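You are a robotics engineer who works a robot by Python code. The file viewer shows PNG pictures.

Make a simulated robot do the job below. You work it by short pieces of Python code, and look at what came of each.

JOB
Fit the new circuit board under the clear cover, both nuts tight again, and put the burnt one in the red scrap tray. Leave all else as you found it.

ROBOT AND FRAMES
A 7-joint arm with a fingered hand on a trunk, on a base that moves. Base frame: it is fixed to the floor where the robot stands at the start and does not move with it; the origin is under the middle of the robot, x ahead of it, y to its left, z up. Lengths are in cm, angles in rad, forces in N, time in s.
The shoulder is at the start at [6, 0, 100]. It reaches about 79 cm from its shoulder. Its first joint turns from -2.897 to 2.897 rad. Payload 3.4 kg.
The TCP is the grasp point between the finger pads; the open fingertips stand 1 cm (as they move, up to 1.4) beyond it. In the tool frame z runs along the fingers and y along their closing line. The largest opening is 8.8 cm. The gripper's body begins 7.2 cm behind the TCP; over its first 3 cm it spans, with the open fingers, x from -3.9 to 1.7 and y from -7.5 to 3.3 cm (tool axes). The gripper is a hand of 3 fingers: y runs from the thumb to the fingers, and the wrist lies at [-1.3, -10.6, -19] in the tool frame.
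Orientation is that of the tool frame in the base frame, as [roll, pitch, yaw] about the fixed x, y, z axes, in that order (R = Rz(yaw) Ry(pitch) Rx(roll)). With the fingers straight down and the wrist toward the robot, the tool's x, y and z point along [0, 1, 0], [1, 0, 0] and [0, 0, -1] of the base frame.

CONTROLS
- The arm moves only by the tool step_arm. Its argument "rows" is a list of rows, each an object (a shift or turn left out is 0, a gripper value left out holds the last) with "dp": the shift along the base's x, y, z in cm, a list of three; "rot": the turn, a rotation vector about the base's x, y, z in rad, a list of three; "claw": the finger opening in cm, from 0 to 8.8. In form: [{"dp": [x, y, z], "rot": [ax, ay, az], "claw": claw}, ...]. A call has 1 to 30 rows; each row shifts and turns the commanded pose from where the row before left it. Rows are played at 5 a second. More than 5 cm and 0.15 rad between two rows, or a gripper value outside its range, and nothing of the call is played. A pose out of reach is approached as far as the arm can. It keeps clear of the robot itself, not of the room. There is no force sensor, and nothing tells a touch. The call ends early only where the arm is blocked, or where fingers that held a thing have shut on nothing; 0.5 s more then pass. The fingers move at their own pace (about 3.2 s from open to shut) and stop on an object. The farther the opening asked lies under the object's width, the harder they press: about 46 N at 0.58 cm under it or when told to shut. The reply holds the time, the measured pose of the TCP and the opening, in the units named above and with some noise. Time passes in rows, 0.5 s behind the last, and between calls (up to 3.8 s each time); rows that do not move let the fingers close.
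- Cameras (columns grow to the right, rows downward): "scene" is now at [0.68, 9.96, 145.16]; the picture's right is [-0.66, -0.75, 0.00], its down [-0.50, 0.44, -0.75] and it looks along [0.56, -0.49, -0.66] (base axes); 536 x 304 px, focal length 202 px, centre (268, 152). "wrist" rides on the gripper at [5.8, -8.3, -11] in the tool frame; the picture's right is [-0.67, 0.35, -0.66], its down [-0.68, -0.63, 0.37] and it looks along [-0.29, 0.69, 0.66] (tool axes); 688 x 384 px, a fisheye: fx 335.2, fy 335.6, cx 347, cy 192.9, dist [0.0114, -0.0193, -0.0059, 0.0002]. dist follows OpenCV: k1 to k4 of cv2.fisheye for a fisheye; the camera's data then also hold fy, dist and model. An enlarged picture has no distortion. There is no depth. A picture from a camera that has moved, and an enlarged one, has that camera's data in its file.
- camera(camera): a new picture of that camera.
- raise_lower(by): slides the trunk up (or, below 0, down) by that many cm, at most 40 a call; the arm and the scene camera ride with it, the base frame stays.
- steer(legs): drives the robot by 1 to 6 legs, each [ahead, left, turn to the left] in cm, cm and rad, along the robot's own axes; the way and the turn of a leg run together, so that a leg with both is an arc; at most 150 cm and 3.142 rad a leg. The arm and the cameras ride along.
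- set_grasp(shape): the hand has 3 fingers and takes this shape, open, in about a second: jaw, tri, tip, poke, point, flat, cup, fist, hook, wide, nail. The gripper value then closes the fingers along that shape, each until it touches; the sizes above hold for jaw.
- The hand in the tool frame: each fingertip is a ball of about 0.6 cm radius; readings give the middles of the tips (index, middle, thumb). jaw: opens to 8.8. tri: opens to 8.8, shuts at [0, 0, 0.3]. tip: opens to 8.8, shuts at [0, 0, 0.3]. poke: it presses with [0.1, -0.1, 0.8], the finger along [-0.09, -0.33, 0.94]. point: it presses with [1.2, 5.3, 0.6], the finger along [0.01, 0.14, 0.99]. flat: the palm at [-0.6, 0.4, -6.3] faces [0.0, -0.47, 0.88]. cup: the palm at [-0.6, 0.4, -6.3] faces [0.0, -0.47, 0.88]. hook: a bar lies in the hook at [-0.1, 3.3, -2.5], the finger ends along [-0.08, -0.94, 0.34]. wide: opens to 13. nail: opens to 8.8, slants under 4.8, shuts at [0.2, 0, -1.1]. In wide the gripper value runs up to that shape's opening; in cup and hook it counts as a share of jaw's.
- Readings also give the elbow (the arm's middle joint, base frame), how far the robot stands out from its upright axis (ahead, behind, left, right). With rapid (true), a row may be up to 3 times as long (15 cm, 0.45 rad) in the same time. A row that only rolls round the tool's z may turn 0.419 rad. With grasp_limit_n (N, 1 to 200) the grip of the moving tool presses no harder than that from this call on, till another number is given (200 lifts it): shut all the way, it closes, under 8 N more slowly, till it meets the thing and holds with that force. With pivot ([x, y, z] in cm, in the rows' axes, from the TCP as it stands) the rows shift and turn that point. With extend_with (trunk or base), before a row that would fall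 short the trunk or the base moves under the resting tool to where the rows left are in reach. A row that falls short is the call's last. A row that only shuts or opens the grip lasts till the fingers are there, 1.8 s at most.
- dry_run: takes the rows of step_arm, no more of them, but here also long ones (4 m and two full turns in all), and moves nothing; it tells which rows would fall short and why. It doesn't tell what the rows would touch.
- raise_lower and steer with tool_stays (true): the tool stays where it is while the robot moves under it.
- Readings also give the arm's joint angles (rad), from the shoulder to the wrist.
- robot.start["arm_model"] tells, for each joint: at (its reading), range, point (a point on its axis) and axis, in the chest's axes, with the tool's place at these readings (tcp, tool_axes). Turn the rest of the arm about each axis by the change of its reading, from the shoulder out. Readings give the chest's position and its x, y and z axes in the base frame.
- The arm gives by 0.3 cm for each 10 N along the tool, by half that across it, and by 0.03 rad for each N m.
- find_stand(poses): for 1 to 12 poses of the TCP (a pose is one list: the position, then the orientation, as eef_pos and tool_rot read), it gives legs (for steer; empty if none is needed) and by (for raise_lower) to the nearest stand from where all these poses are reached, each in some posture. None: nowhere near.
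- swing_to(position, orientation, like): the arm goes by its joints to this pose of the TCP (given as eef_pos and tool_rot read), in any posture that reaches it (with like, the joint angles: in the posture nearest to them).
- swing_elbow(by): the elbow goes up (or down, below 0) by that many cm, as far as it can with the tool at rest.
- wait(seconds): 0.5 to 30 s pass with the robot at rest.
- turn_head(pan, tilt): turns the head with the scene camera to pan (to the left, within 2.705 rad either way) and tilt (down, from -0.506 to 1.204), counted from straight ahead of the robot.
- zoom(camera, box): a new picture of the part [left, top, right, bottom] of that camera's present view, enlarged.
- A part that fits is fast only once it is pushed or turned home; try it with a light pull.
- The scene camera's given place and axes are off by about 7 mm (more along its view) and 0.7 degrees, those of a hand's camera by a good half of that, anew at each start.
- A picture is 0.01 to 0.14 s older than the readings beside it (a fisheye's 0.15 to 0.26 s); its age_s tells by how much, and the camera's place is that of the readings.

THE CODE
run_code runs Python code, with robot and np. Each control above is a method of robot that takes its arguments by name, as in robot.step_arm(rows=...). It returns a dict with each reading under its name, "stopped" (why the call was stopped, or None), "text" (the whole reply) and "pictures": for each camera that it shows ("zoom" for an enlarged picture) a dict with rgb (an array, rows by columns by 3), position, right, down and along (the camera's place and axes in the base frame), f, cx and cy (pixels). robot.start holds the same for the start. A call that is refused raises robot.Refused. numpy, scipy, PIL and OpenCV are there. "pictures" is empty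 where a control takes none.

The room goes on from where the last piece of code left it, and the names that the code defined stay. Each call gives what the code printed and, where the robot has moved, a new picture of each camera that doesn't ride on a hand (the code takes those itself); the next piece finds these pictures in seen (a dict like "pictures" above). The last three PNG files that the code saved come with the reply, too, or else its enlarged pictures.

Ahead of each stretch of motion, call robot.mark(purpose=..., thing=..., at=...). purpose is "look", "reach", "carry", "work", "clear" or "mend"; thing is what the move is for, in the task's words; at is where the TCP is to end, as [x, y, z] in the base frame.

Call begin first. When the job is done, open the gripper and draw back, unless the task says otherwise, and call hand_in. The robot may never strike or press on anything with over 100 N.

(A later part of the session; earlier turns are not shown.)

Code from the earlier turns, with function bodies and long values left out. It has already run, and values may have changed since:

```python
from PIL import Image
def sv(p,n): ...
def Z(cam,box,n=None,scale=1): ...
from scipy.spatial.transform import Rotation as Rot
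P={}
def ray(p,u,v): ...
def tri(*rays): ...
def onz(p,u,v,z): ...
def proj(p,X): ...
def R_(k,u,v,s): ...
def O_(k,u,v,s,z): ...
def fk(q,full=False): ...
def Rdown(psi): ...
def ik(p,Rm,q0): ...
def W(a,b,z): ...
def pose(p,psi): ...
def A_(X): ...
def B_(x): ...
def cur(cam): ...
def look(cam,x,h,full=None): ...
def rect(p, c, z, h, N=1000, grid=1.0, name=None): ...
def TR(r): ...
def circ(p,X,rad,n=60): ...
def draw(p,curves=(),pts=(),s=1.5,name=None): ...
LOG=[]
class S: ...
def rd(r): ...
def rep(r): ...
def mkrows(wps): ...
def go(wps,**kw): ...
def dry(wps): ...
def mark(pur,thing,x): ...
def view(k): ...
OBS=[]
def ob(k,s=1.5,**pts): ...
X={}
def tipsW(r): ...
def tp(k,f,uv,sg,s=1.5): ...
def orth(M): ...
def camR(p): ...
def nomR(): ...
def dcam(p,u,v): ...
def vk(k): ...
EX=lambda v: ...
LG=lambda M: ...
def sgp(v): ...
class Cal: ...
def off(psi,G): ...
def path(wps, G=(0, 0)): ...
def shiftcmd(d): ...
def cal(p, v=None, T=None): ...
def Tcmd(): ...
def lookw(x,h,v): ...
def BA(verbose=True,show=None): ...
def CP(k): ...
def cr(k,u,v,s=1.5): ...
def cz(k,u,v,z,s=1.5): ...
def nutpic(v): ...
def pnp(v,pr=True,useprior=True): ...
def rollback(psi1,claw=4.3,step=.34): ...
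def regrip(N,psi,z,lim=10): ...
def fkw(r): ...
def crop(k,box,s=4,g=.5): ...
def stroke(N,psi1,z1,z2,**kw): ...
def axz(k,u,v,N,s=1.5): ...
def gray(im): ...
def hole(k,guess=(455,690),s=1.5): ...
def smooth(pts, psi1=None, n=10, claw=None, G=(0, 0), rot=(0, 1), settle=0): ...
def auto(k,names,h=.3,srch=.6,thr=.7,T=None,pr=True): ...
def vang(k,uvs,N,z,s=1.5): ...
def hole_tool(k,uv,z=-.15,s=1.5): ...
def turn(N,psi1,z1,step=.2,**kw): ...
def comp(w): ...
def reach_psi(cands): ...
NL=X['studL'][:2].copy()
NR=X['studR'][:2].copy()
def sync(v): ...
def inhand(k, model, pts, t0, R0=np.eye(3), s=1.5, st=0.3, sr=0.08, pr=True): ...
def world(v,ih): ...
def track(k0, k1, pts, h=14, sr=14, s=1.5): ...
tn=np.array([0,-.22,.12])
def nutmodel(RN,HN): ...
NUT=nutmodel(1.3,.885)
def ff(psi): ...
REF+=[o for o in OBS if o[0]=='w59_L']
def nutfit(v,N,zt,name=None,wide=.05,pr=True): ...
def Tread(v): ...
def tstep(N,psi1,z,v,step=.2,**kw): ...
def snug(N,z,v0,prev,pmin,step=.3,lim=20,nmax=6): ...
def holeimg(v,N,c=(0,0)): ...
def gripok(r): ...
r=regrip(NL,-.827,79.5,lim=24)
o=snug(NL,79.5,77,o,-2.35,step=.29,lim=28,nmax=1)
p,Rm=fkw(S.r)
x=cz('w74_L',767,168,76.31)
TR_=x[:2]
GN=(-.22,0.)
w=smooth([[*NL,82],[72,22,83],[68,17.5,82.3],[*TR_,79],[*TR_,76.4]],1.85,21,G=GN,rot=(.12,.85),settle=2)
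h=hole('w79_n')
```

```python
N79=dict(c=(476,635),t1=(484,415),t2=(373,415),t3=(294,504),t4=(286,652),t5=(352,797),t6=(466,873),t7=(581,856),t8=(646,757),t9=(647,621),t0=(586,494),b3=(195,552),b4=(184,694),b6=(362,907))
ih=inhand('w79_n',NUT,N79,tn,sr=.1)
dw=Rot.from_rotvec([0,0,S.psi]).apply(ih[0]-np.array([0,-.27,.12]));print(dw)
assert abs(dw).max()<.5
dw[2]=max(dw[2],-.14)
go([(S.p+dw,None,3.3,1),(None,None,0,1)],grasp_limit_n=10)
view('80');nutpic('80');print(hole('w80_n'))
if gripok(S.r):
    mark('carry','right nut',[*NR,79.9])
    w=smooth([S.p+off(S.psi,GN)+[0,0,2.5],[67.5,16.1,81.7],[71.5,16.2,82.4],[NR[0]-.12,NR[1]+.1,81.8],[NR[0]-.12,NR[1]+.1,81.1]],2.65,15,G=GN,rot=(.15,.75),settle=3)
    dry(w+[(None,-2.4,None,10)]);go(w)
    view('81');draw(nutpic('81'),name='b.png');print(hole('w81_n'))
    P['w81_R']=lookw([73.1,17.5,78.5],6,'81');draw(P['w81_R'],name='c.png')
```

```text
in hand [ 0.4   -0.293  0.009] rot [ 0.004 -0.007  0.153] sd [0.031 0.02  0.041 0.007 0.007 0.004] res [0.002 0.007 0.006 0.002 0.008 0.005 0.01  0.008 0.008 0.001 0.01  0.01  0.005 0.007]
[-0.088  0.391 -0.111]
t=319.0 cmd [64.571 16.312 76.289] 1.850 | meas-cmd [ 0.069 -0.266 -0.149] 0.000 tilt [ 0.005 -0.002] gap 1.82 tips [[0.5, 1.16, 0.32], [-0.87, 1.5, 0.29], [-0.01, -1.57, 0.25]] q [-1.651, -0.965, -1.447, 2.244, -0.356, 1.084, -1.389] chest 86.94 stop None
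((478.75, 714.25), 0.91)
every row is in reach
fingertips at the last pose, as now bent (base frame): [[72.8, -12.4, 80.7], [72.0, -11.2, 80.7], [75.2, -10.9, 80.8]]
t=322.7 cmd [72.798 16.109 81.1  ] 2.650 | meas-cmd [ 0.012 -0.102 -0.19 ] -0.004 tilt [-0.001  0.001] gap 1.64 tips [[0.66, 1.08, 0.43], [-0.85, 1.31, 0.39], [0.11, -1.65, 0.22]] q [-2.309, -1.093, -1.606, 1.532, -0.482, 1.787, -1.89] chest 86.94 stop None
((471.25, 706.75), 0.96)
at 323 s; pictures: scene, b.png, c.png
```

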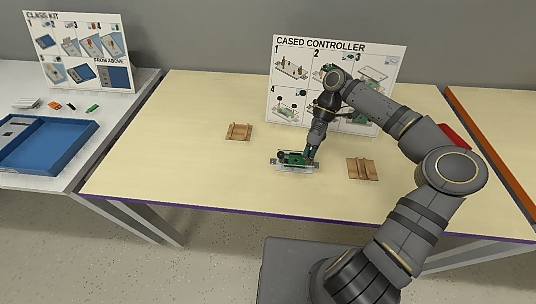

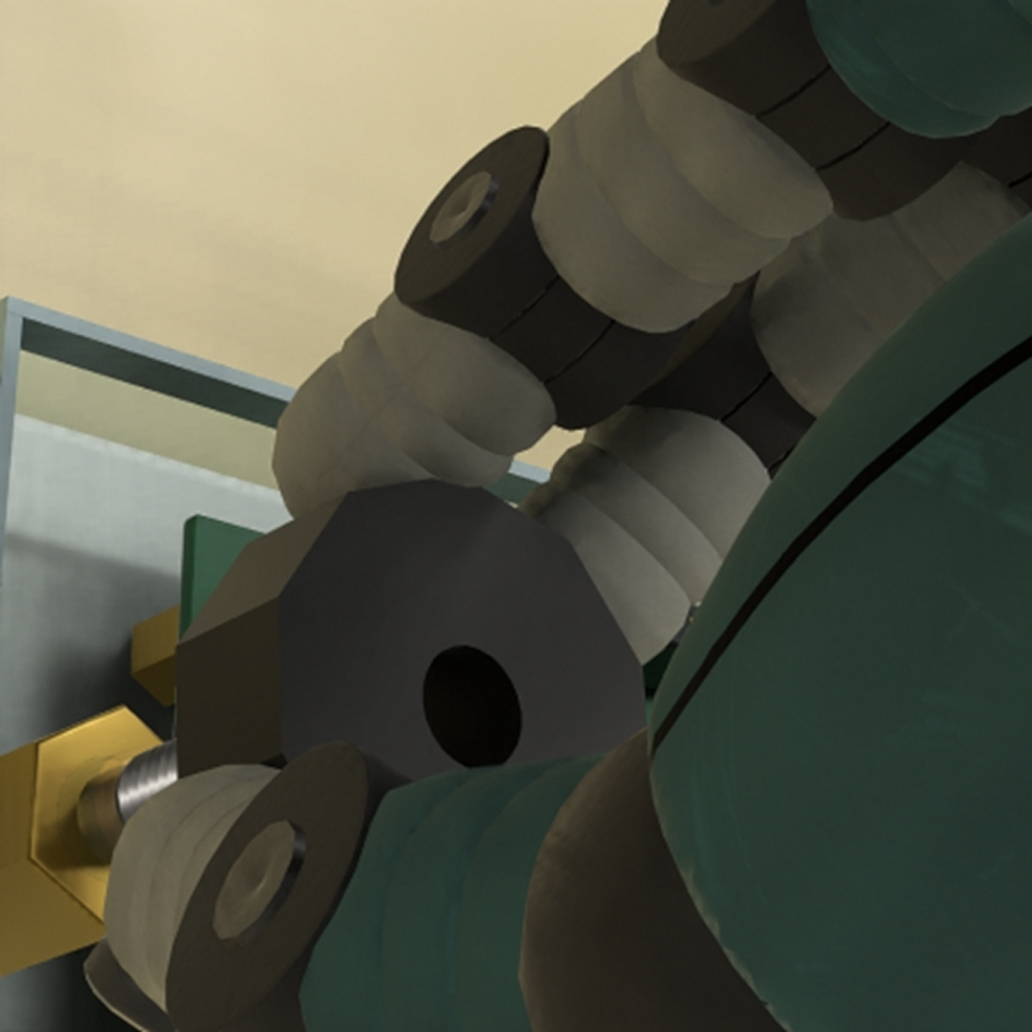

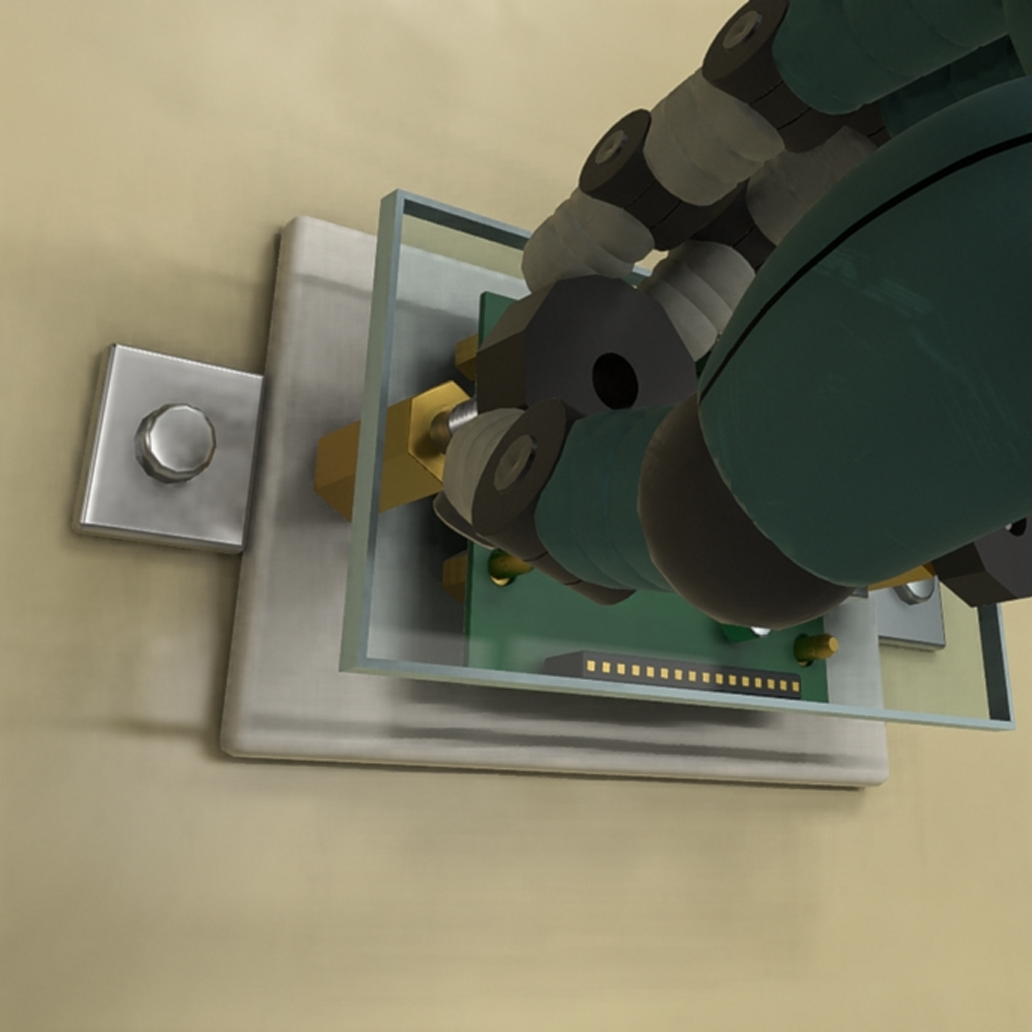

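```python
ob('w81_R',tabRn=(114,346),tabRf=(82,523),pinFL=(832,644),B_hF15=(591,665),B_hF0=(795,687),B_brdNR=(488,292),tabLf=(945,645),L_rivR=(184,438))
pnp('81');REF+=[o for o in OBS if o[0]=='w81_R']
N81=dict(c=(472,706),t2=(349,491),t3=(280,596),t4=(283,752),b2=(246,547),b3=(176,648),t9=(643,668))
ih=inhand('w81_n',NUT,N81,np.array([-.08,-.36,.14]),R0=EX([0,0,.22]),st=.1,sr=.05)
t,Rm=world('81',ih);print('top',t-[*NR,0],'bottom',t+Rm@[0,0,-1.25]-[*NR,0],Rm[:,2])
hx=[cz('w81_n',*uv,77.97) for uv in [(124,706),(35,742),(31,859)]];print('post',hx[0]+hx[2]-hx[1]-[*NR,0],np.linalg.norm(hx[0]-hx[1]),np.linalg.norm(hx[2]-hx[1]))
P['s81_ctl']=Z('scene',[284,138,332,166]);q=CP('s81_ctl')
top=np.array([t+Rm@NUT['t%d'%(k%10)] for k in range(11)])
draw(q,[proj(q,B_(top)),proj(q,B_(top-.885*Rm[:,2]))],proj(q,B_([X[k] for k in ('tabRf','tabRn','pinFL','pinFR','pinNR')])),s=2,name='a.png');
```

```text
81 T-cmd [ 0.076 -0.109 -0.107] rot [-0.001 -0.003  0.001] T-read [0.06  0.014 0.055] res {'tabRn': 0.029, 'tabRf': 0.03, 'pinFL': 0.006, 'B_hF15': 0.019, 'B_hF0': 0.018, 'B_brdNR': 0.016, 'tabLf': 0.034, 'L_rivR': 0.132}
in hand [-0.112 -0.372  0.207] rot [-0.016  0.03   0.027] sd [0.04  0.024 0.054 0.009 0.009 0.006] res [0.01  0.012 0.01  0.006 0.012 0.008 0.009]
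top [ 0.126  0.072 81.2  ] bottom [ 0.171  0.072 79.951] [-0.037  0.     0.999]
post [ 0.002  0.021 77.97 ] 0.6859269892081847 0.6882576824328416
at 323 s; pictures: a.png
```

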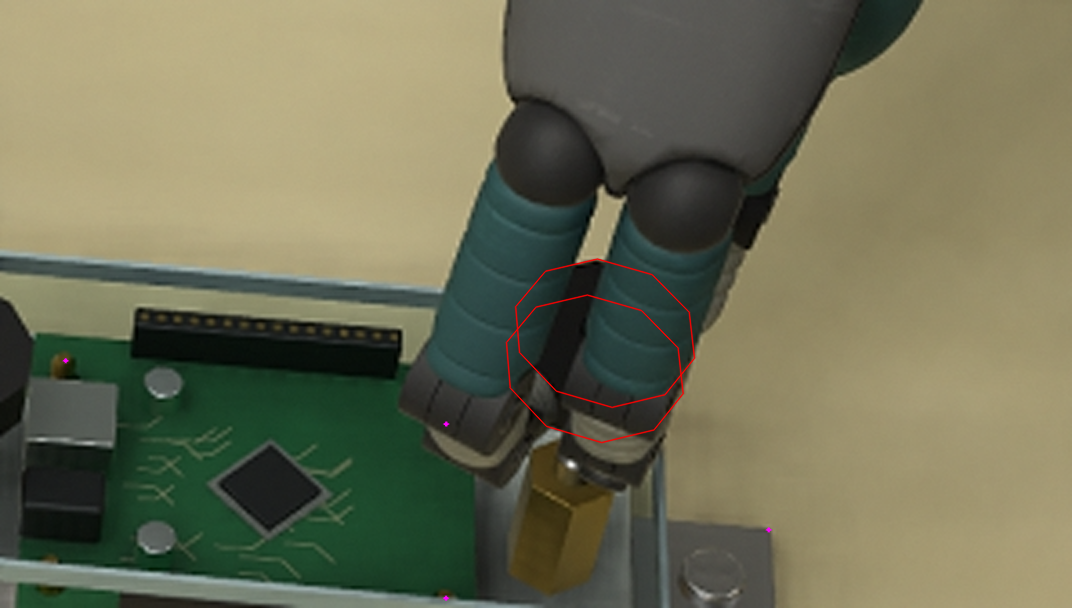

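```python
OBS[:]=[o for o in OBS if not(o[0]=='w81_R' and o[1]=='L_rivR')];pnp('81')
LM3=['tabRn','tabRf','pinFL','B_hF15','B_hF0','B_brdNR','tabLf']
go([(S.p+[-.15,-.08,-.38],None,None,2),(None,None,None,2)])
view('82');nutpic('82');P['w82_R']=lookw([73.1,17.5,78.5],6,'82')
auto('w82_R',LM3,thr=.8,srch=.35);h=hole('w82_n');print(h)
dh=hole_tool('w82_n',h[0],-.17)-hole_tool('w81_n',(471.25,706.75),-.207)
t,Rm=world('82',(ih[0]+Rdown(0)@dh,ih[1]));e=t+Rm@[0,0,-1.25]-[*NR,0];print('bottom',e)
if np.hypot(*e[:2])<.13:
    p=S.p.copy();c=-e*[.8,.8,0]
    go([(p+c+[0,0,-.13],None,None,1),(p+c+[0,0,78.68-e[2]],None,None,3),(None,None,None,2)])
    view('83');draw(nutpic('83'),s=1,name='a.png');P['w83_R']=lookw([73.1,17.5,78.5],6,'83')
    auto('w83_R',LM3,thr=.8,srch=.35);h=hole('w83_n');print(h,axz('w83_n',*h[0],NR))
```

```text
81 T-cmd [ 0.061 -0.091 -0.118] rot [-0.001 -0.003 -0.001] T-read [0.045 0.032 0.043] res {'tabRn': 0.014, 'tabRf': 0.035, 'pinFL': 0.007, 'B_hF15': 0.01, 'B_hF0': 0.016, 'B_brdNR': 0.013, 'tabLf': 0.027}
t=323.6 cmd [72.648 16.029 80.72 ] 2.650 | meas-cmd [ 0.072  0.071 -0.19 ] -0.004 tilt [-0.001  0.001] gap 1.64 tips [[0.66, 1.08, 0.43], [-0.85, 1.31, 0.39], [0.11, -1.65, 0.22]] q [-2.306, -1.096, -1.609, 1.545, -0.485, 1.777, -1.89] chest 86.95 stop None
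82 T-cmd [ 0.099  0.02  -0.111] rot [-0.001 -0.003 -0.001] T-read [ 0.006 -0.017  0.034] res {'tabRn': 0.014, 'tabRf': 0.037, 'pinFL': 0.008, 'B_hF15': 0.012, 'B_hF0': 0.013, 'B_brdNR': 0.015, 'tabLf': 0.026}
{'tabRn': 0.99, 'tabRf': 1.0, 'pinFL': 0.99, 'B_hF15': 0.99, 'B_hF0': 0.99, 'B_brdNR': 0.99, 'tabLf': 0.99}
((471.25, 706.75), 0.97)
bottom [ 0.029  0.15  79.531]
at 324 s; pictures: scene, 554_zoom.png, 555_zoom.png
```

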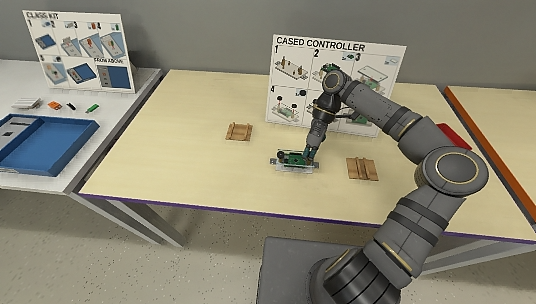

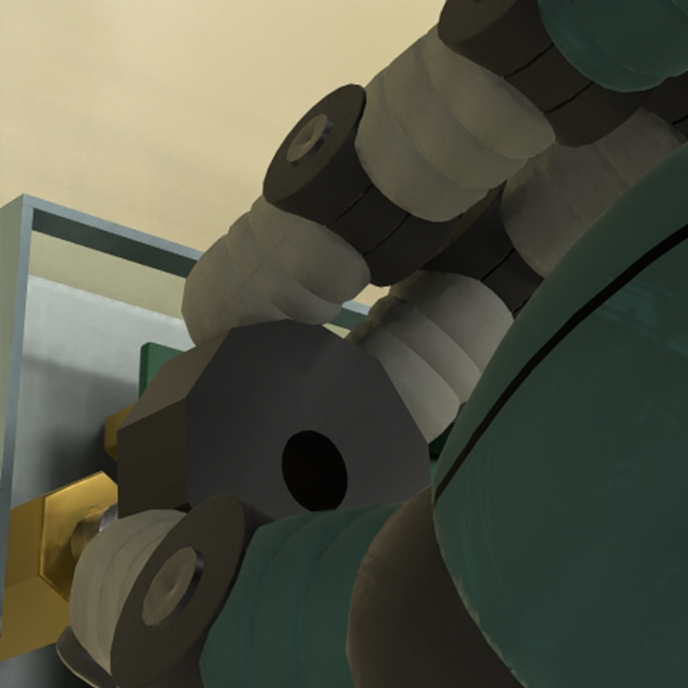

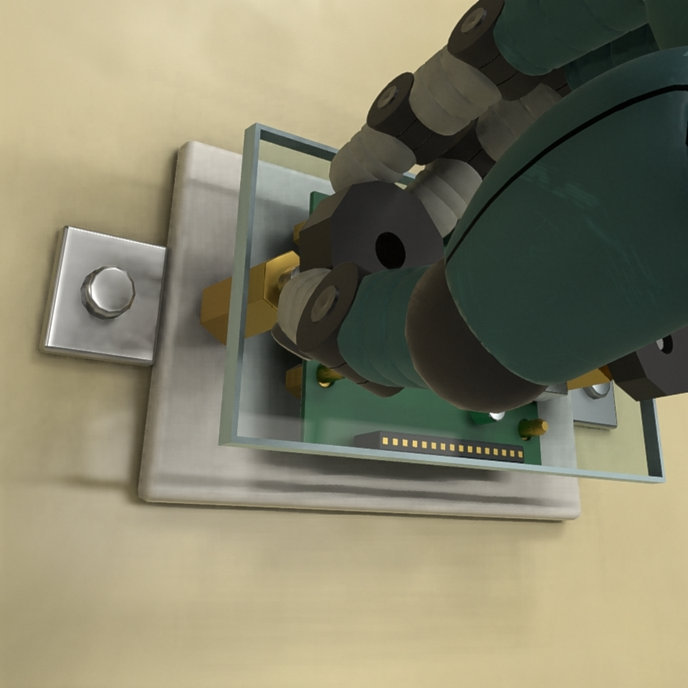

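```python
p=S.p.copy();c=np.array([-.03,-.12,0])
go([(p+c+[0,0,-.04],None,None,1),(p+c+[0,0,-.15],None,None,1),(p+c+[0,0,-.85],None,None,3),(None,None,None,2)])
view('83');draw(nutpic('83'),s=1,name='a.png');P['w83_R']=lookw([73.1,17.5,78.5],6,'83')
auto('w83_R',LM3,thr=.8,srch=.35);h=hole('w83_n');print(h,axz('w83_n',*h[0],NR));nutfit('83',NR,80.07,wide=.1);
```

```text
t=325.2 cmd [72.618 15.909 79.87 ] 2.650 | meas-cmd [ 0.054 -0.042 -0.07 ] -0.004 tilt [-0.001  0.001] gap 1.59 tips [[0.44, 1.13, 0.29], [-0.85, 1.31, 0.39], [0.11, -1.71, 0.31]] q [-2.297, -1.107, -1.618, 1.562, -0.496, 1.763, -1.897] chest 86.95 stop None
83 T-cmd [ 0.024 -0.038 -0.05 ] rot [-0.001 -0.003 -0.001] T-read [ 0.029  0.026 -0.022] res {'tabRn': 0.02, 'tabRf': 0.038, 'pinFL': 0.017, 'B_hF15': 0.012, 'B_hF0': 0.009, 'tabLf': 0.043}
{'tabRn': 0.99, 'tabRf': 0.99, 'pinFL': 0.86, 'B_hF15': 0.99, 'B_hF0': 0.99, 'B_brdNR': 0.66, 'tabLf': 0.96}
((487.75, 721.75), 0.93) (np.float64(80.091), 0.025)
83 corner 4.6 rel 32.8 hand 151.8 centre [-0.024  0.011] stud depth 0.487
at 325 s; pictures: scene, a.png
```

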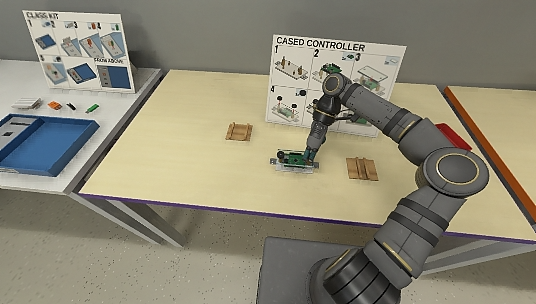

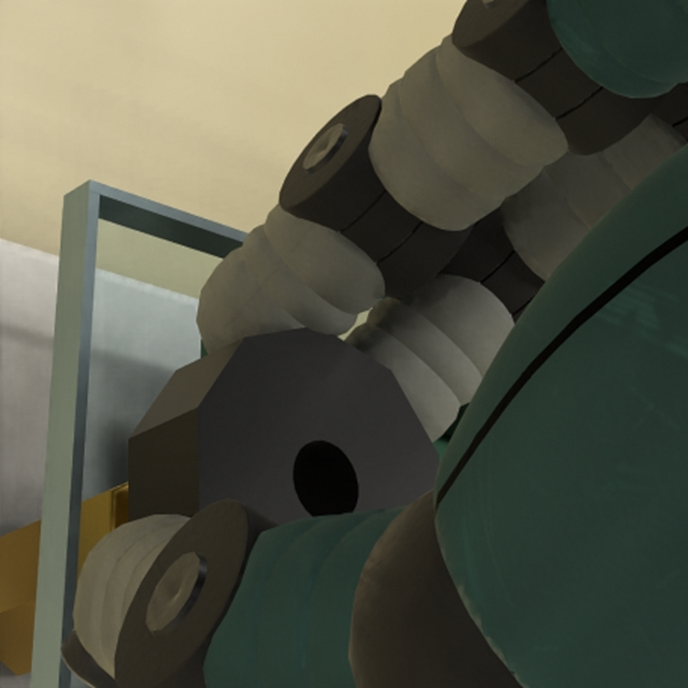

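```python
mark('work','right nut',[*NR,79.5]);GN=(-.3,-.04)
p0=reach_psi([-2.4,-2.3,-2.2,-2.1,-2.0]);TURN=S.psi-p0
r=go(comp(path([([*NR,79.72],S.psi-.8,None,4),([*NR,79.66],p0,None,22)],GN)),rapid=True)
view('84');draw(nutpic('84'),s=1,name='a.png');P['w84_R']=lookw([73,17.5,78.5],5,'84');draw(P['w84_R'],s=1,name='b.png');h=hole('w84_n');print(h,TURN/2/np.pi)
LM4=['tabRf','tabRn','pinFR','covFR','covNR']
auto('w84_R',LM4[:3],thr=.75);print(axz('w84_n',*h[0],NR));nutfit('84',NR,79.97,wide=.2);
```

```text
t=330.9 cmd [73.115 16.014 79.76 ] -2.400 | meas-cmd [ 0.101 -0.14  -0.12 ] 0.000 tilt [ 0.005 -0.002] gap 1.61 tips [[0.44, 1.13, 0.29], [-0.9, 1.5, 0.29], [0.01, -1.63, 0.14]] q [-0.333, 0.447, 0.003, 1.567, -0.244, 1.726, 2.78] chest 86.88 stop None
((492.25, 708.25), 0.94) 0.8037324626140715
84 T-cmd [ 0.142 -0.16  -0.056] rot [-0.002 -0.006  0.038] T-read [ 0.006 -0.004  0.047] res {'tabRf': 0.004, 'tabRn': 0.004, 'pinFR': 0.005}
{'tabRf': 0.99, 'tabRn': 1.0, 'pinFR': 0.79}
(np.float64(79.988), 0.026)
84 corner 10.5 rel 1.9 hand -135.3 centre [-0.021  0.024] stud depth 0.488
at 331 s; pictures: scene, a.png, b.png
```

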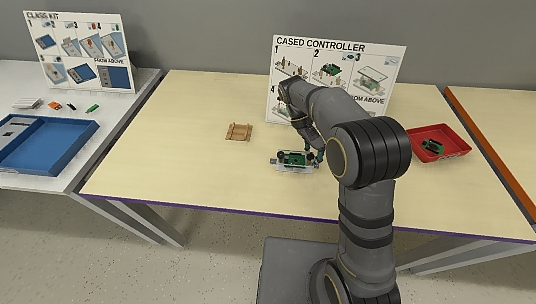

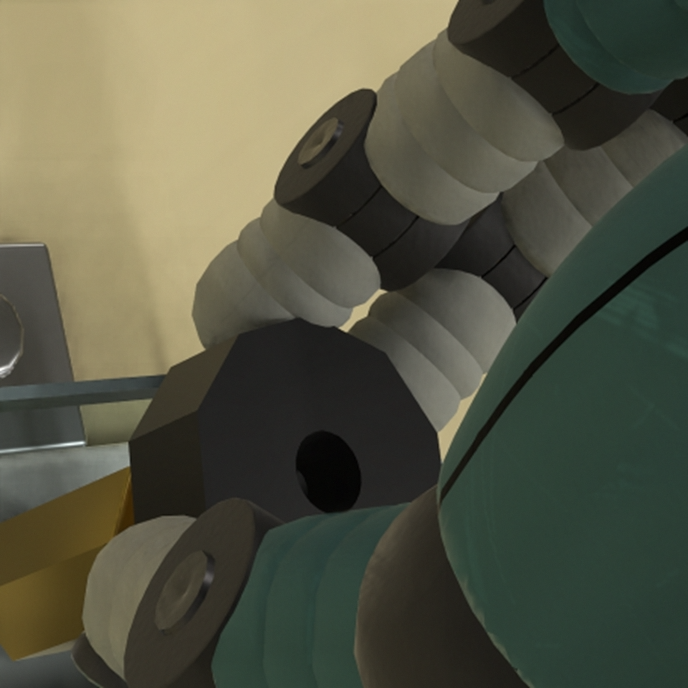

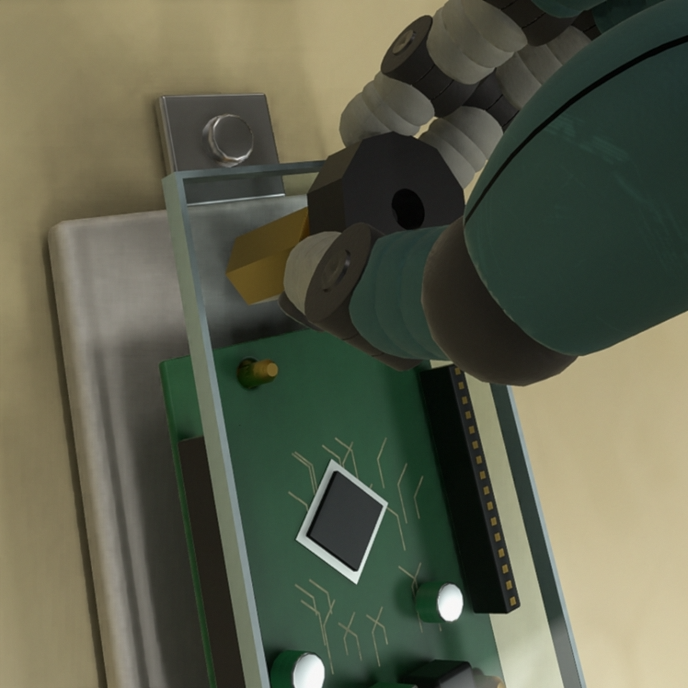

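```python
S.p=S.p+np.array([.03,-.04,0]);GN=(-.2,0.)
ims=[];vi=85
for i in range(4):
    z=79.92-.1*TURN/2/np.pi
    r=regrip(NR,reach_psi([2.4,2.3,2.2]),z);ims.append(nutpic('x')['rgb'][170:,60:560])
    if not gripok(r): break
    p0=reach_psi([-2.2,-2.1,-2.0]);TURN+=S.psi-p0
    r=turn(NR,p0,z-.08,step=.22);ims.append(nutpic('x')['rgb'][170:,60:560])
    if not gripok(r): break
print(TURN/2/np.pi)
Image.fromarray(np.hstack(ims).astype('uint8')).resize((200*len(ims),207)).save('a.png')
view('85');draw(nutpic('85'),s=1,name='b.png');P['w85_R']=lookw([73,17.5,78.5],5,'85');auto('w85_R',LM4[:3],thr=.75);o=nutfit('85',NR,79.7,wide=.2)
```

```text
t=337.5 cmd [72.83  16.121 79.877] 2.400 | meas-cmd [ 0.134 -0.066 -0.067] -0.002 tilt [ 0.005 -0.003] gap 1.92 tips [[0.42, 1.5, 0.2], [-0.96, 1.45, 0.28], [0.01, -1.63, 0.14]] q [-2.211, -1.016, -1.663, 1.627, -0.391, 1.592, -1.784] chest 86.91 stop None
t=342.5 cmd [73.111 16.136 79.845] -2.200 | meas-cmd [ 0.122 -0.084 -0.135] -0.002 tilt [0.001 0.003] gap 1.96 tips [[0.44, 1.42, 0.31], [-0.9, 1.45, 0.34], [0.01, -1.63, 0.14]] q [-0.22, 0.412, 0.195, 1.632, -0.377, 1.684, 2.7] chest 86.91 stop None
t=349.4 cmd [72.83  16.121 79.804] 2.400 | meas-cmd [ 0.047  0.018 -0.024] -0.007 tilt [0.002 0.003] gap 1.97 tips [[0.61, 1.41, 0.3], [-0.98, 1.52, 0.25], [0.01, -1.63, 0.14]] q [-2.218, -0.939, -1.735, 1.632, -0.309, 1.562, -1.848] chest 86.84 stop None
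t=354.0 cmd [73.111 16.136 79.772] -2.200 | meas-cmd [ 0.047  0.026 -0.092] -0.005 tilt [-0.    -0.002] gap 1.88 tips [[0.49, 1.44, 0.25], [-0.98, 1.52, 0.25], [0.13, -1.66, 0.25]] q [-0.131, 0.424, 0.312, 1.625, -0.41, 1.707, 2.733] chest 86.68 stop None
t=360.6 cmd [72.83  16.121 79.731] 2.400 | meas-cmd [-0.066  0.06  -0.181] -0.004 tilt [0.002 0.002] gap 1.81 tips [[0.53, 1.38, 0.22], [-0.97, 1.38, 0.35], [-0.02, -1.69, 0.13]] q [-2.253, -0.827, -1.847, 1.635, -0.201, 1.534, -1.943] chest 86.7 stop None
t=365.4 cmd [73.111 16.136 79.699] -2.200 | meas-cmd [-0.122  0.047 -0.319] -0.002 tilt [-0.004  0.002] gap 1.67 tips [[0.58, 1.5, 0.32], [-1.08, 1.5, 0.25], [0.11, -1.59, 0.36]] q [-0.045, 0.442, 0.421, 1.63, -0.443, 1.71, 2.761] chest 86.97 stop None
t=372.5 cmd [72.83  16.121 79.657] 2.400 | meas-cmd [ 0.138  0.225 -0.077] -0.005 tilt [0.    0.001] gap 1.74 tips [[0.44, 1.32, 0.4], [-0.9, 1.24, 0.29], [-0.01, -1.77, 0.14]] q [-2.32, -0.714, -1.991, 1.632, -0.079, 1.522, -2.046] chest 86.82 stop None
t=377.4 cmd [73.111 16.136 79.626] -2.200 | meas-cmd [-0.118 -0.102 -0.216] -0.005 tilt [ 0.004 -0.007] gap 1.6 tips [[0.52, 1.44, 0.42], [-0.97, 1.32, 0.39], [-0.05, -1.76, 0.22]] q [-1.304, 1.384, -1.759, 1.632, 0.714, 1.869, 1.688] chest 86.84 stop None
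3.732183415504945
85 T-cmd [-0.085 -0.065 -0.135] rot [-0.007 -0.004  0.014] T-read [0.052 0.021 0.038] res {'tabRf': 0.004, 'tabRn': 0.009, 'pinFR': 0.005}
{'tabRf': 0.98, 'tabRn': 0.99, 'pinFR': 0.81}
85 corner 3.7 rel 20.9 hand -125.3 centre [-0.024 -0.001] stud depth 0.23
at 377 s; pictures: scene, a.png, b.png
```

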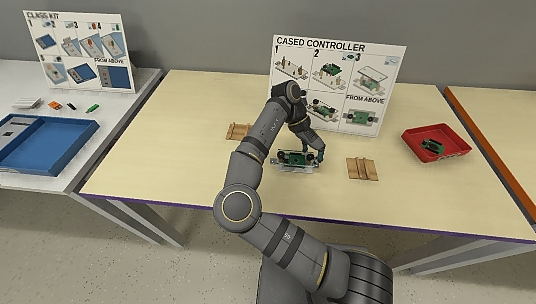

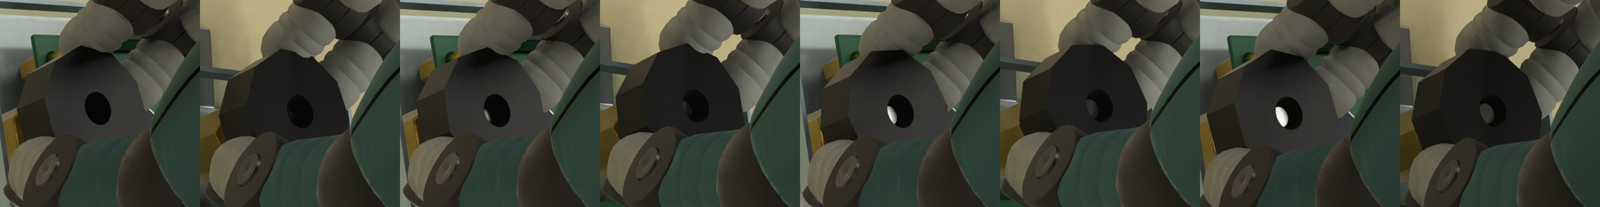

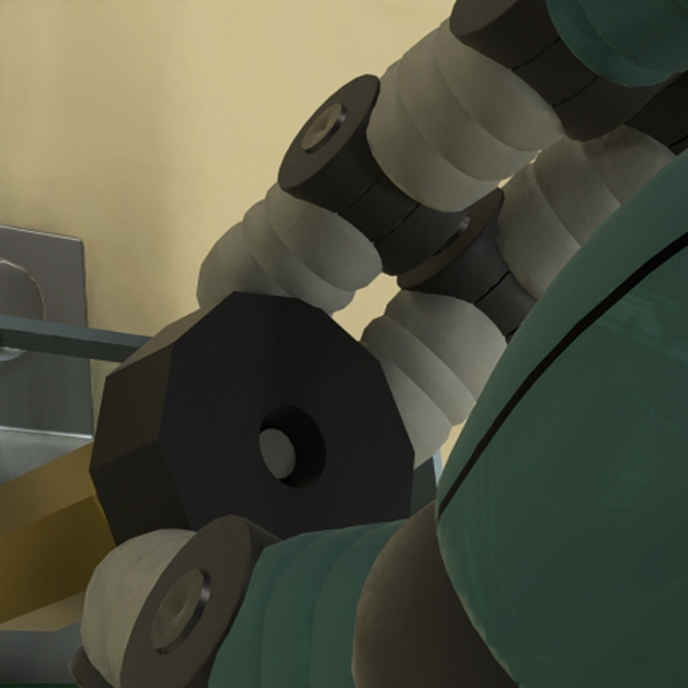

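```python
S.p=S.p+np.array([-.05,.07,-.04]);GN=(-.13,0.)
p1=np.radians(o[0]-22+36*4);p1=reach_psi([p1,p1-np.pi/5]);print(p1)
r=regrip(NR,p1,79.53,lim=14)
view('86');draw(nutpic('86'),s=1,name='a.png');Cal.T['86']=Tread('86');o=nutfit('86',NR,79.69,wide=.35);print(S.r['elbow'])
if gripok(r):
    o=tstep(NR,p1-2.1,79.5,'87',grasp_limit_n=17);draw(P['w87_n'],s=1,name='b.png');print(S.r['elbow'])
```

```text
2.1936398342648964
t=385.6 cmd [72.86  16.18  79.566] 2.194 | meas-cmd [ 0.108 -0.027 -0.186] -0.002 tilt [0.002 0.001] gap 1.78 tips [[0.52, 1.44, 0.42], [-1.0, 1.33, 0.32], [0.05, -1.75, 0.2]] q [-2.117, -1.127, -1.552, 1.703, -0.482, 1.503, -1.548] chest 86.83 stop None
86 corner 1.5 rel 20.0 hand 125.6 centre [ 0.029 -0.087] stud depth 0.216
[46.95, -27.95, 98.41]
t=388.4 cmd [73.007 16.305 79.5  ] 0.094 | meas-cmd [ 0.147  0.114 -0.07 ] -0.003 tilt [-0.003  0.003] gap 1.46 tips [[0.39, 1.1, 0.4], [-0.91, 1.33, 0.24], [-0.06, -1.74, 0.32]] q [-0.654, -0.274, -0.422, 2.417, -0.524, 0.375, 0.555] chest 86.91 stop None
87 corner 31.2 rel 26.1 hand 5.2 centre [ 0.025 -0.026] stud depth 0.197
[35.82, -7.8, 112.7]
at 388 s; pictures: scene, a.png, b.png
```

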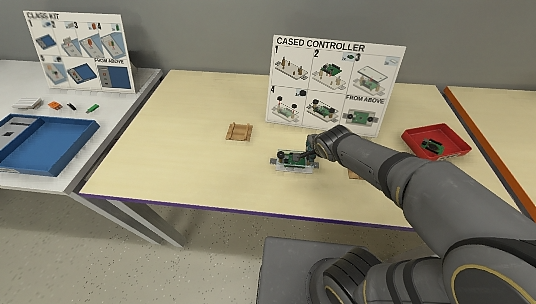

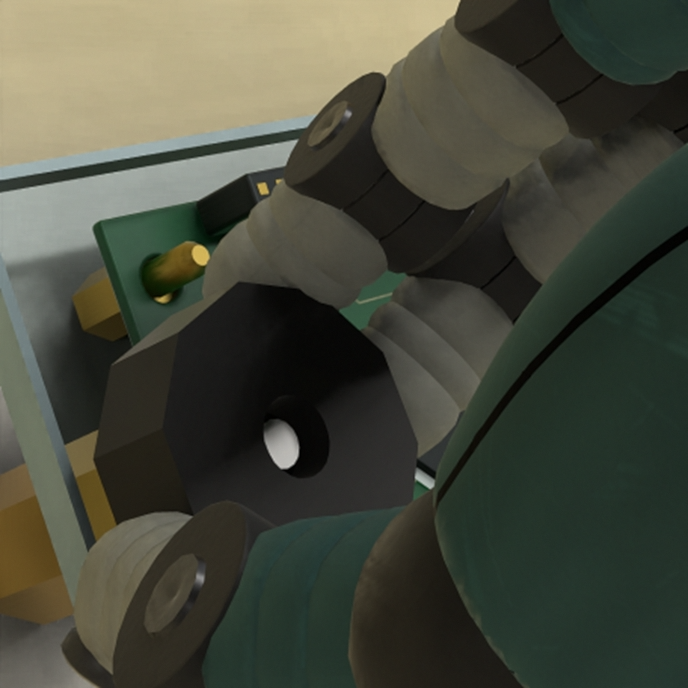

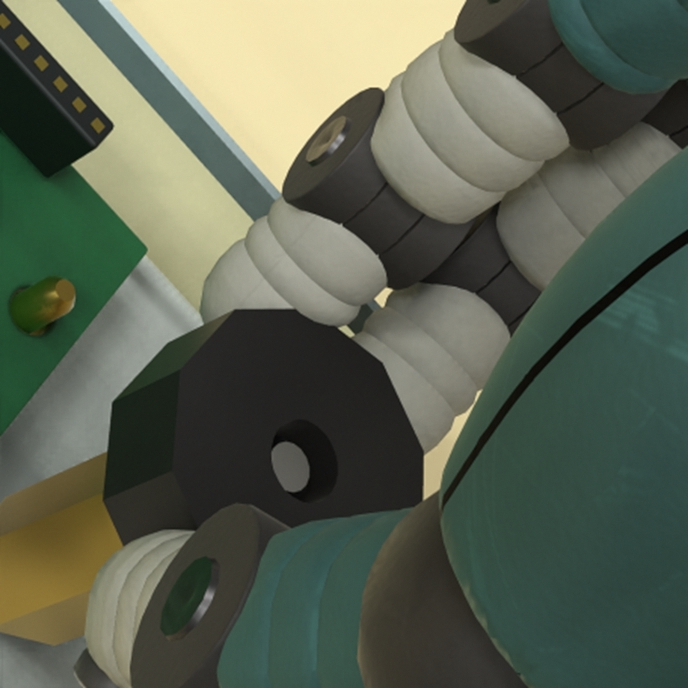

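```python
GN=(0.0,0.)
o=snug(NR,79.5,88,o,-2.35,step=.44,lim=20,nmax=3)
```

```text
t=389.5 cmd [73.008 16.186 79.5  ] -0.346 | meas-cmd [ 0.136  0.121 -0.05 ] -0.002 tilt [-0.001 -0.001] gap 1.43 tips [[0.65, 1.14, 0.32], [-1.0, 1.29, 0.33], [-0.02, -1.53, 0.18]] q [-0.442, -0.197, -0.072, 2.37, -0.798, 0.607, 1.307] chest 86.91 stop None
88 corner 7.6 rel 27.6 hand -20.0 centre [ 0.019 -0.006] stud depth 0.191
   slip 1.5 of 25.2
t=390.6 cmd [72.997 16.197 79.5  ] -0.786 | meas-cmd [ 0.137  0.107 -0.06 ] -0.002 tilt [ 0.006 -0.   ] gap 1.43 tips [[0.65, 1.14, 0.32], [-1.01, 1.36, 0.31], [-0.08, -1.58, 0.22]] q [-0.436, -0.065, 0.04, 2.241, -0.805, 0.923, 1.761] chest 87.0 stop None
89 corner 25.2 rel 34.4 hand -45.2 centre [-0.03  -0.017] stud depth 0.182
   slip 6.8 of 25.2
t=391.7 cmd [72.984 16.212 79.516] -1.226 | meas-cmd [ 0.423  0.026 -0.166] 0.001 tilt [ 0.007 -0.005] gap 1.49 tips [[0.28, 1.29, 0.28], [-1.11, 1.38, 0.27], [0.01, -1.54, 0.26]] q [-0.449, 0.105, 0.058, 2.047, -0.702, 1.21, 2.07] chest 86.83 stop None
90 corner 7.9 rel 6.1 hand -70.2 centre [ 0.093 -0.023] stud depth 0.173
   slip 7.7 of 25.2
at 392 s; pictures: scene, a.png
```

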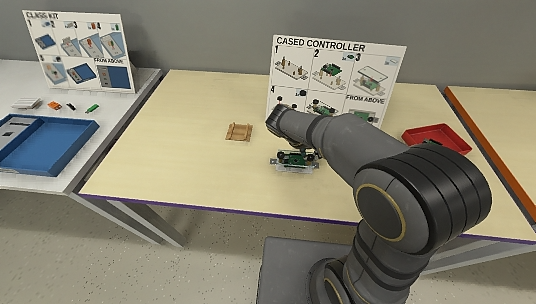

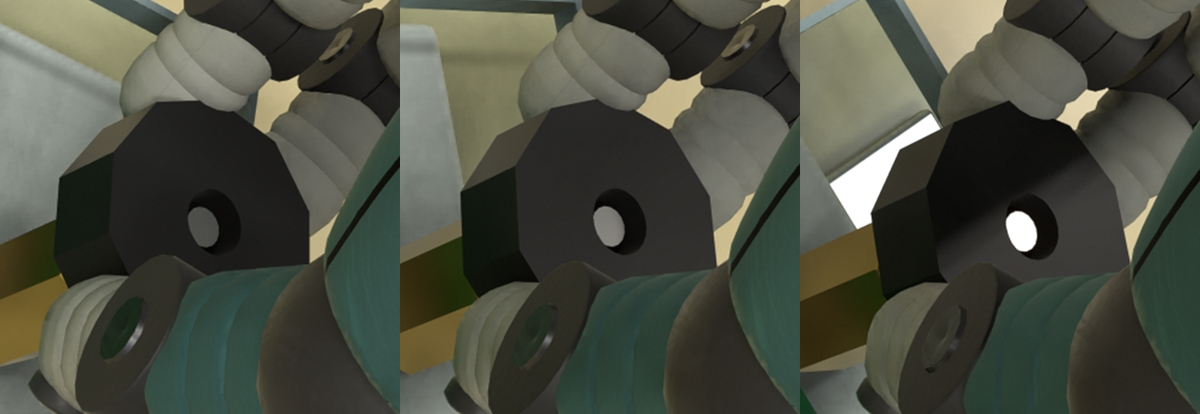

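```python
S.p=S.p+np.array([.15,0,0])
o=snug(NR,79.5,91,o,-2.42,step=.29,lim=24,nmax=3)
```

```text
t=392.6 cmd [72.974 16.225 79.537] -1.516 | meas-cmd [ 0.5   -0.046 -0.117] 0.003 tilt [ 0.006 -0.004] gap 1.45 tips [[0.19, 1.2, 0.39], [-0.93, 1.33, 0.28], [0.05, -1.53, 0.25]] q [-0.449, 0.204, 0.04, 1.92, -0.607, 1.365, 2.244] chest 86.82 stop None
91 corner 23.7 rel 2.5 hand -86.7 centre [0.008 0.03 ] stud depth 0.18
   slip -3.7 of 16.6
at 393 s; pictures: scene, a.png
```

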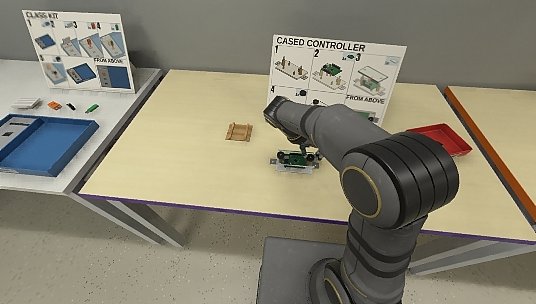

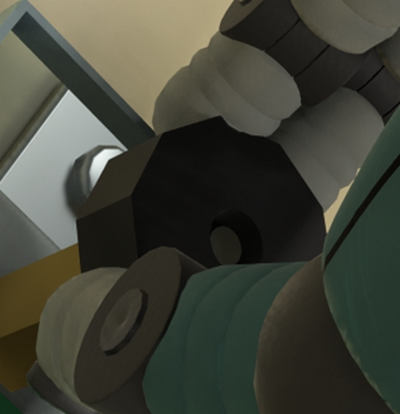

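```python
GN=(-.15,0.)
def gripok(r):
    f=np.array(r['fingertips']);return (not r['stopped']) and r['finger_gap']>1.1 and abs(f[2,0])<.55 and .05<f[0,0]<.9
o=snug(NR,79.5,92,o,-2.42,step=.29,lim=22,nmax=3)
for l in LOG[-7:]:
    r=l['r'];p,Rm=fkw(r);print(r['clock'],round(l['psi'],2),p-l['cmd'],LG(Rm@Rdown(l['psi']).T),r['fingertips'])
```

```text
t=393.8 cmd [73.109 16.202 79.558] -1.806 | meas-cmd [ 0.666 -0.744 -0.408] -0.001 tilt [ 0.002 -0.01 ] gap 1.18 tips [[0.14, 0.64, 0.09], [-0.86, 1.1, 0.25], [0.8, 0.21, -0.33]] q [-0.433, 0.311, 0.007, 1.78, -0.499, 1.506, 2.405] chest 86.92 stop None
92 corner 29.9 rel 25.5 hand -103.6 centre [ 0.066 -0.106] stud depth 0.347
   slip 23.0 of 16.6
385.6 2.19 [ 0.061 -0.26  -0.219] [ 0.001 -0.    -0.003] [[0.52, 1.44, 0.42], [-1.0, 1.33, 0.32], [0.05, -1.75, 0.2]]
388.4 0.09 [ 0.172  0.004 -0.114] [ 0.     0.002 -0.003] [[0.39, 1.1, 0.4], [-0.91, 1.33, 0.24], [-0.06, -1.74, 0.32]]
389.5 -0.35 [ 0.18   0.043 -0.12 ] [ 0.001  0.001 -0.   ] [[0.65, 1.14, 0.32], [-1.0, 1.29, 0.33], [-0.02, -1.53, 0.18]]
390.6 -0.79 [ 0.195  0.102 -0.064] [-0.001 -0.005 -0.003] [[0.65, 1.14, 0.32], [-1.01, 1.36, 0.31], [-0.08, -1.58, 0.22]]
391.7 -1.23 [ 0.388 -0.023 -0.254] [-0.005 -0.005  0.001] [[0.28, 1.29, 0.28], [-1.11, 1.38, 0.27], [0.01, -1.54, 0.26]]
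392.6 -1.52 [ 0.457 -0.18  -0.275] [-0.004 -0.007  0.004] [[0.19, 1.2, 0.39], [-0.93, 1.33, 0.28], [0.05, -1.53, 0.25]]
393.8 -1.81 [ 0.692 -0.791 -0.305] [-0.008 -0.001 -0.002] [[0.14, 0.64, 0.09], [-0.86, 1.1, 0.25], [0.8, 0.21, -0.33]]
at 394 s; pictures: scene, a.png
```

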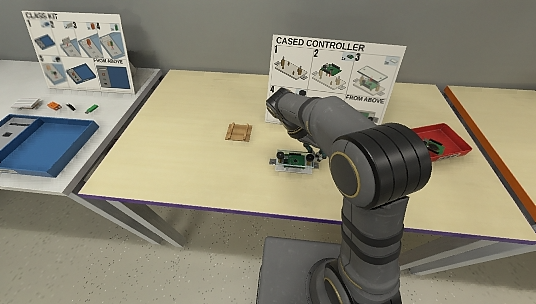

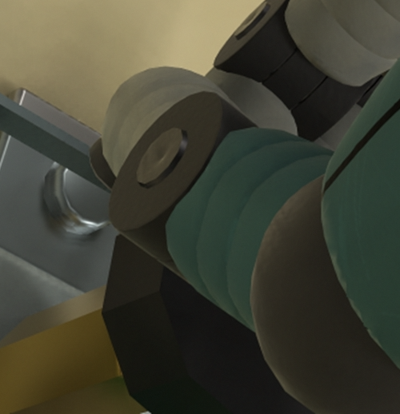

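```python
mark('mend','right nut',[*NR,79.5])
go([(None,None,4.4,1),(None,None,None,2)],grasp_limit_n=10)
view('93');draw(nutpic('93'),s=1,name='a.png');P['w93_R']=lookw([73,18.5,78.5],5.5,'93');draw(P['w93_R'],name='b.png')
T=auto('w93_R',['tabRf','tabRn','pinFR','pinNR','B_hN15'],thr=.75);print((X['nutR']-T[0])@T[1]);o=nutfit('93',NR,79.64,wide=.3)
```

```text
t=396.4 cmd [73.109 16.202 79.558] -1.806 | meas-cmd [-0.063 -0.029 -0.098] -0.000 tilt [ 0.002 -0.001] gap 4.5 tips [[0.48, 2.79, 0.39], [-0.83, 2.79, 0.31], [0.04, -2.89, 0.28]] q [-0.44, 0.3, 0.012, 1.792, -0.485, 1.508, 2.41] chest 87.06 stop None
93 T-cmd [-0.014  0.017 -0.148] rot [-0.001 -0.001  0.   ] T-read [0.031 0.013 0.002] res {'tabRf': 0.001, 'pinFR': 0.001}
{'tabRf': 0.9, 'tabRn': 0.43, 'pinFR': 0.94, 'pinNR': 0.3, 'B_hN15': 0.67}
[-0.063  0.038 -0.249]
93 corner 24.0 rel 19.4 hand -103.5 centre [-0.011  0.004] stud depth 0.196
at 396 s; pictures: scene, a.png, b.png
```

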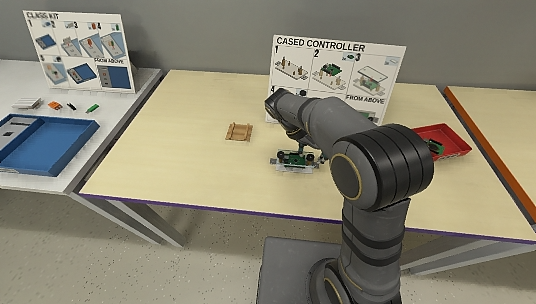

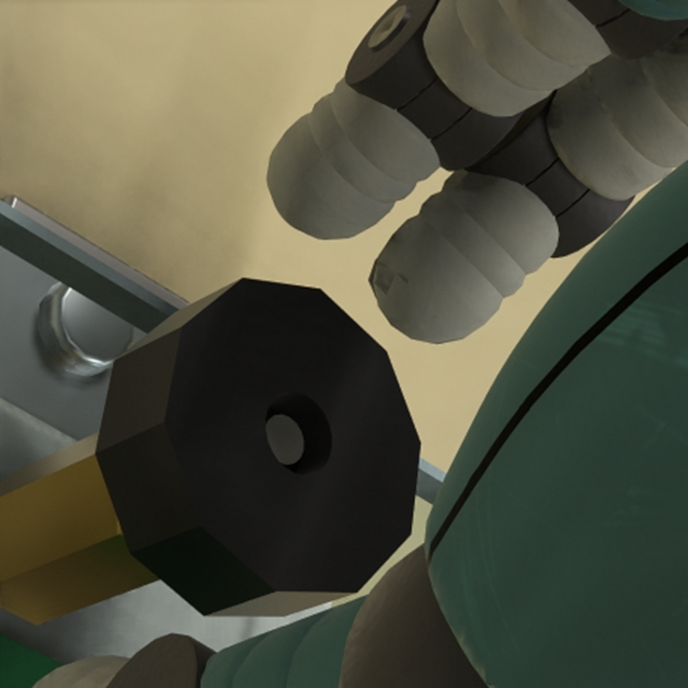

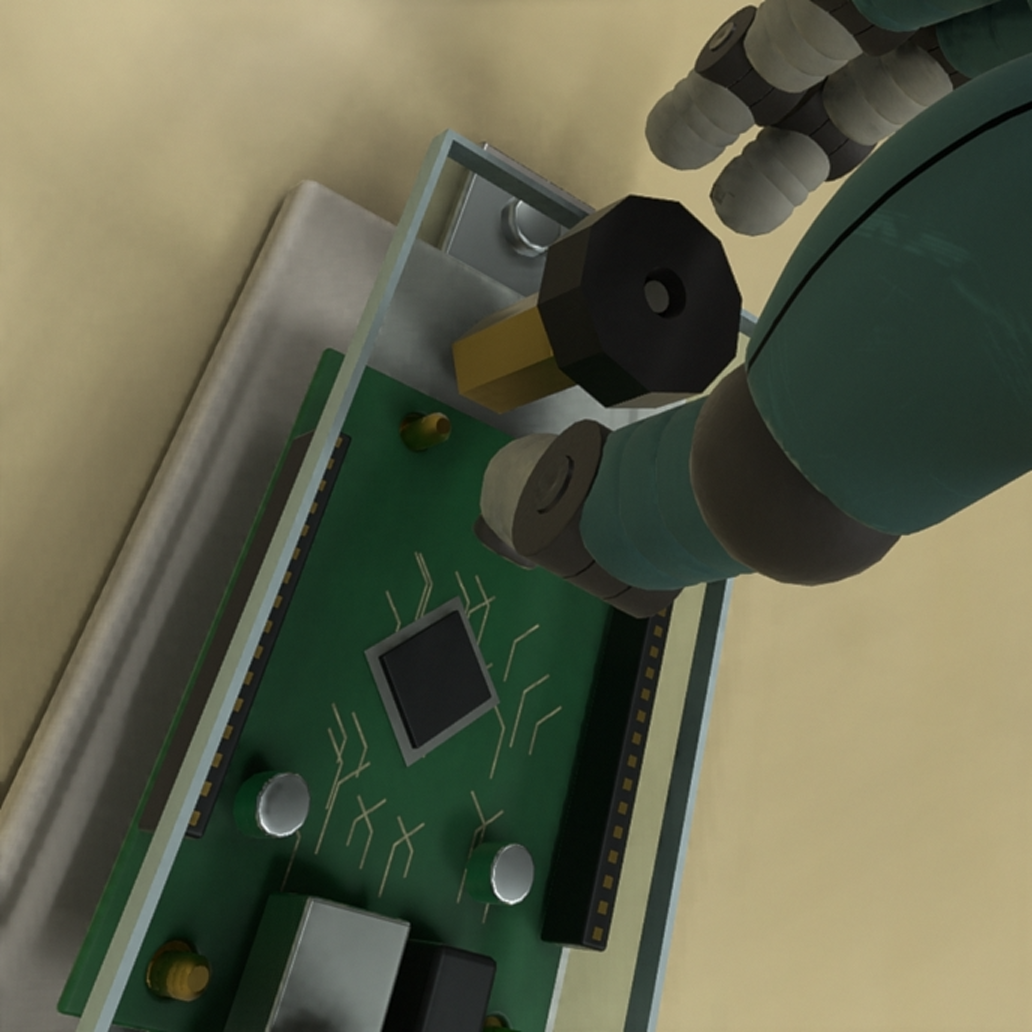

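```python
GN=(-.08,.05)
sync('93');S.p=S.p-ff(S.psi)
ps=-1.42
go([(np.array([*NR,79.5])-off(ps,GN)-ff(ps),ps,3.4,3),(None,None,0,1)],grasp_limit_n=18)
view('94');nutpic('94');Cal.T['94']=Tread('94');o=nutfit('94',NR,79.66,wide=.35);draw(P['w94_n'],s=1,name='b.png');h=hole('w94_n');print(h,hole_tool('w94_n',h[0]))
mark('work','right nut',[*NR,79.5])
def gripok(r):
    f=np.array(r['fingertips']);return (not r['stopped']) and r['finger_gap']>1.2 and -.55<f[2,0]<.2 and .28<f[0,0]<.9
if gripok(S.r): o=snug(NR,79.5,95,o,-2.5,step=.29,lim=20,nmax=1)
```

```text
t=399.0 cmd [73.049 16.282 79.53 ] -1.420 | meas-cmd [ 0.059 -0.128 -0.04 ] 0.002 tilt [ 0.002 -0.003] gap 1.72 tips [[0.59, 1.34, 0.25], [-0.79, 1.36, 0.29], [0.03, -1.58, 0.15]] q [-0.452, 0.171, 0.045, 1.962, -0.634, 1.321, 2.182] chest 87.06 stop None
94 corner 24.2 rel 33.4 hand -81.2 centre [-0.067 -0.069] stud depth 0.184
((480.25, 634.75), 0.41) [-0.246  0.312 -0.15 ]
t=399.9 cmd [73.053 16.271 79.551] -1.710 | meas-cmd [ 0.316 -0.102 -0.091] 0.006 tilt [ 0.004 -0.002] gap 1.6 tips [[0.59, 1.34, 0.25], [-0.99, 1.41, 0.35], [-0.41, -1.47, 0.18]] q [-0.447, 0.269, 0.021, 1.831, -0.531, 1.463, 2.351] chest 86.94 stop None
95 corner 22.2 rel 11.8 hand -97.6 centre [0.063 0.029] stud depth 0.181
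   slip 14.4 of 16.6
at 400 s; pictures: scene, b.png, a.png
```

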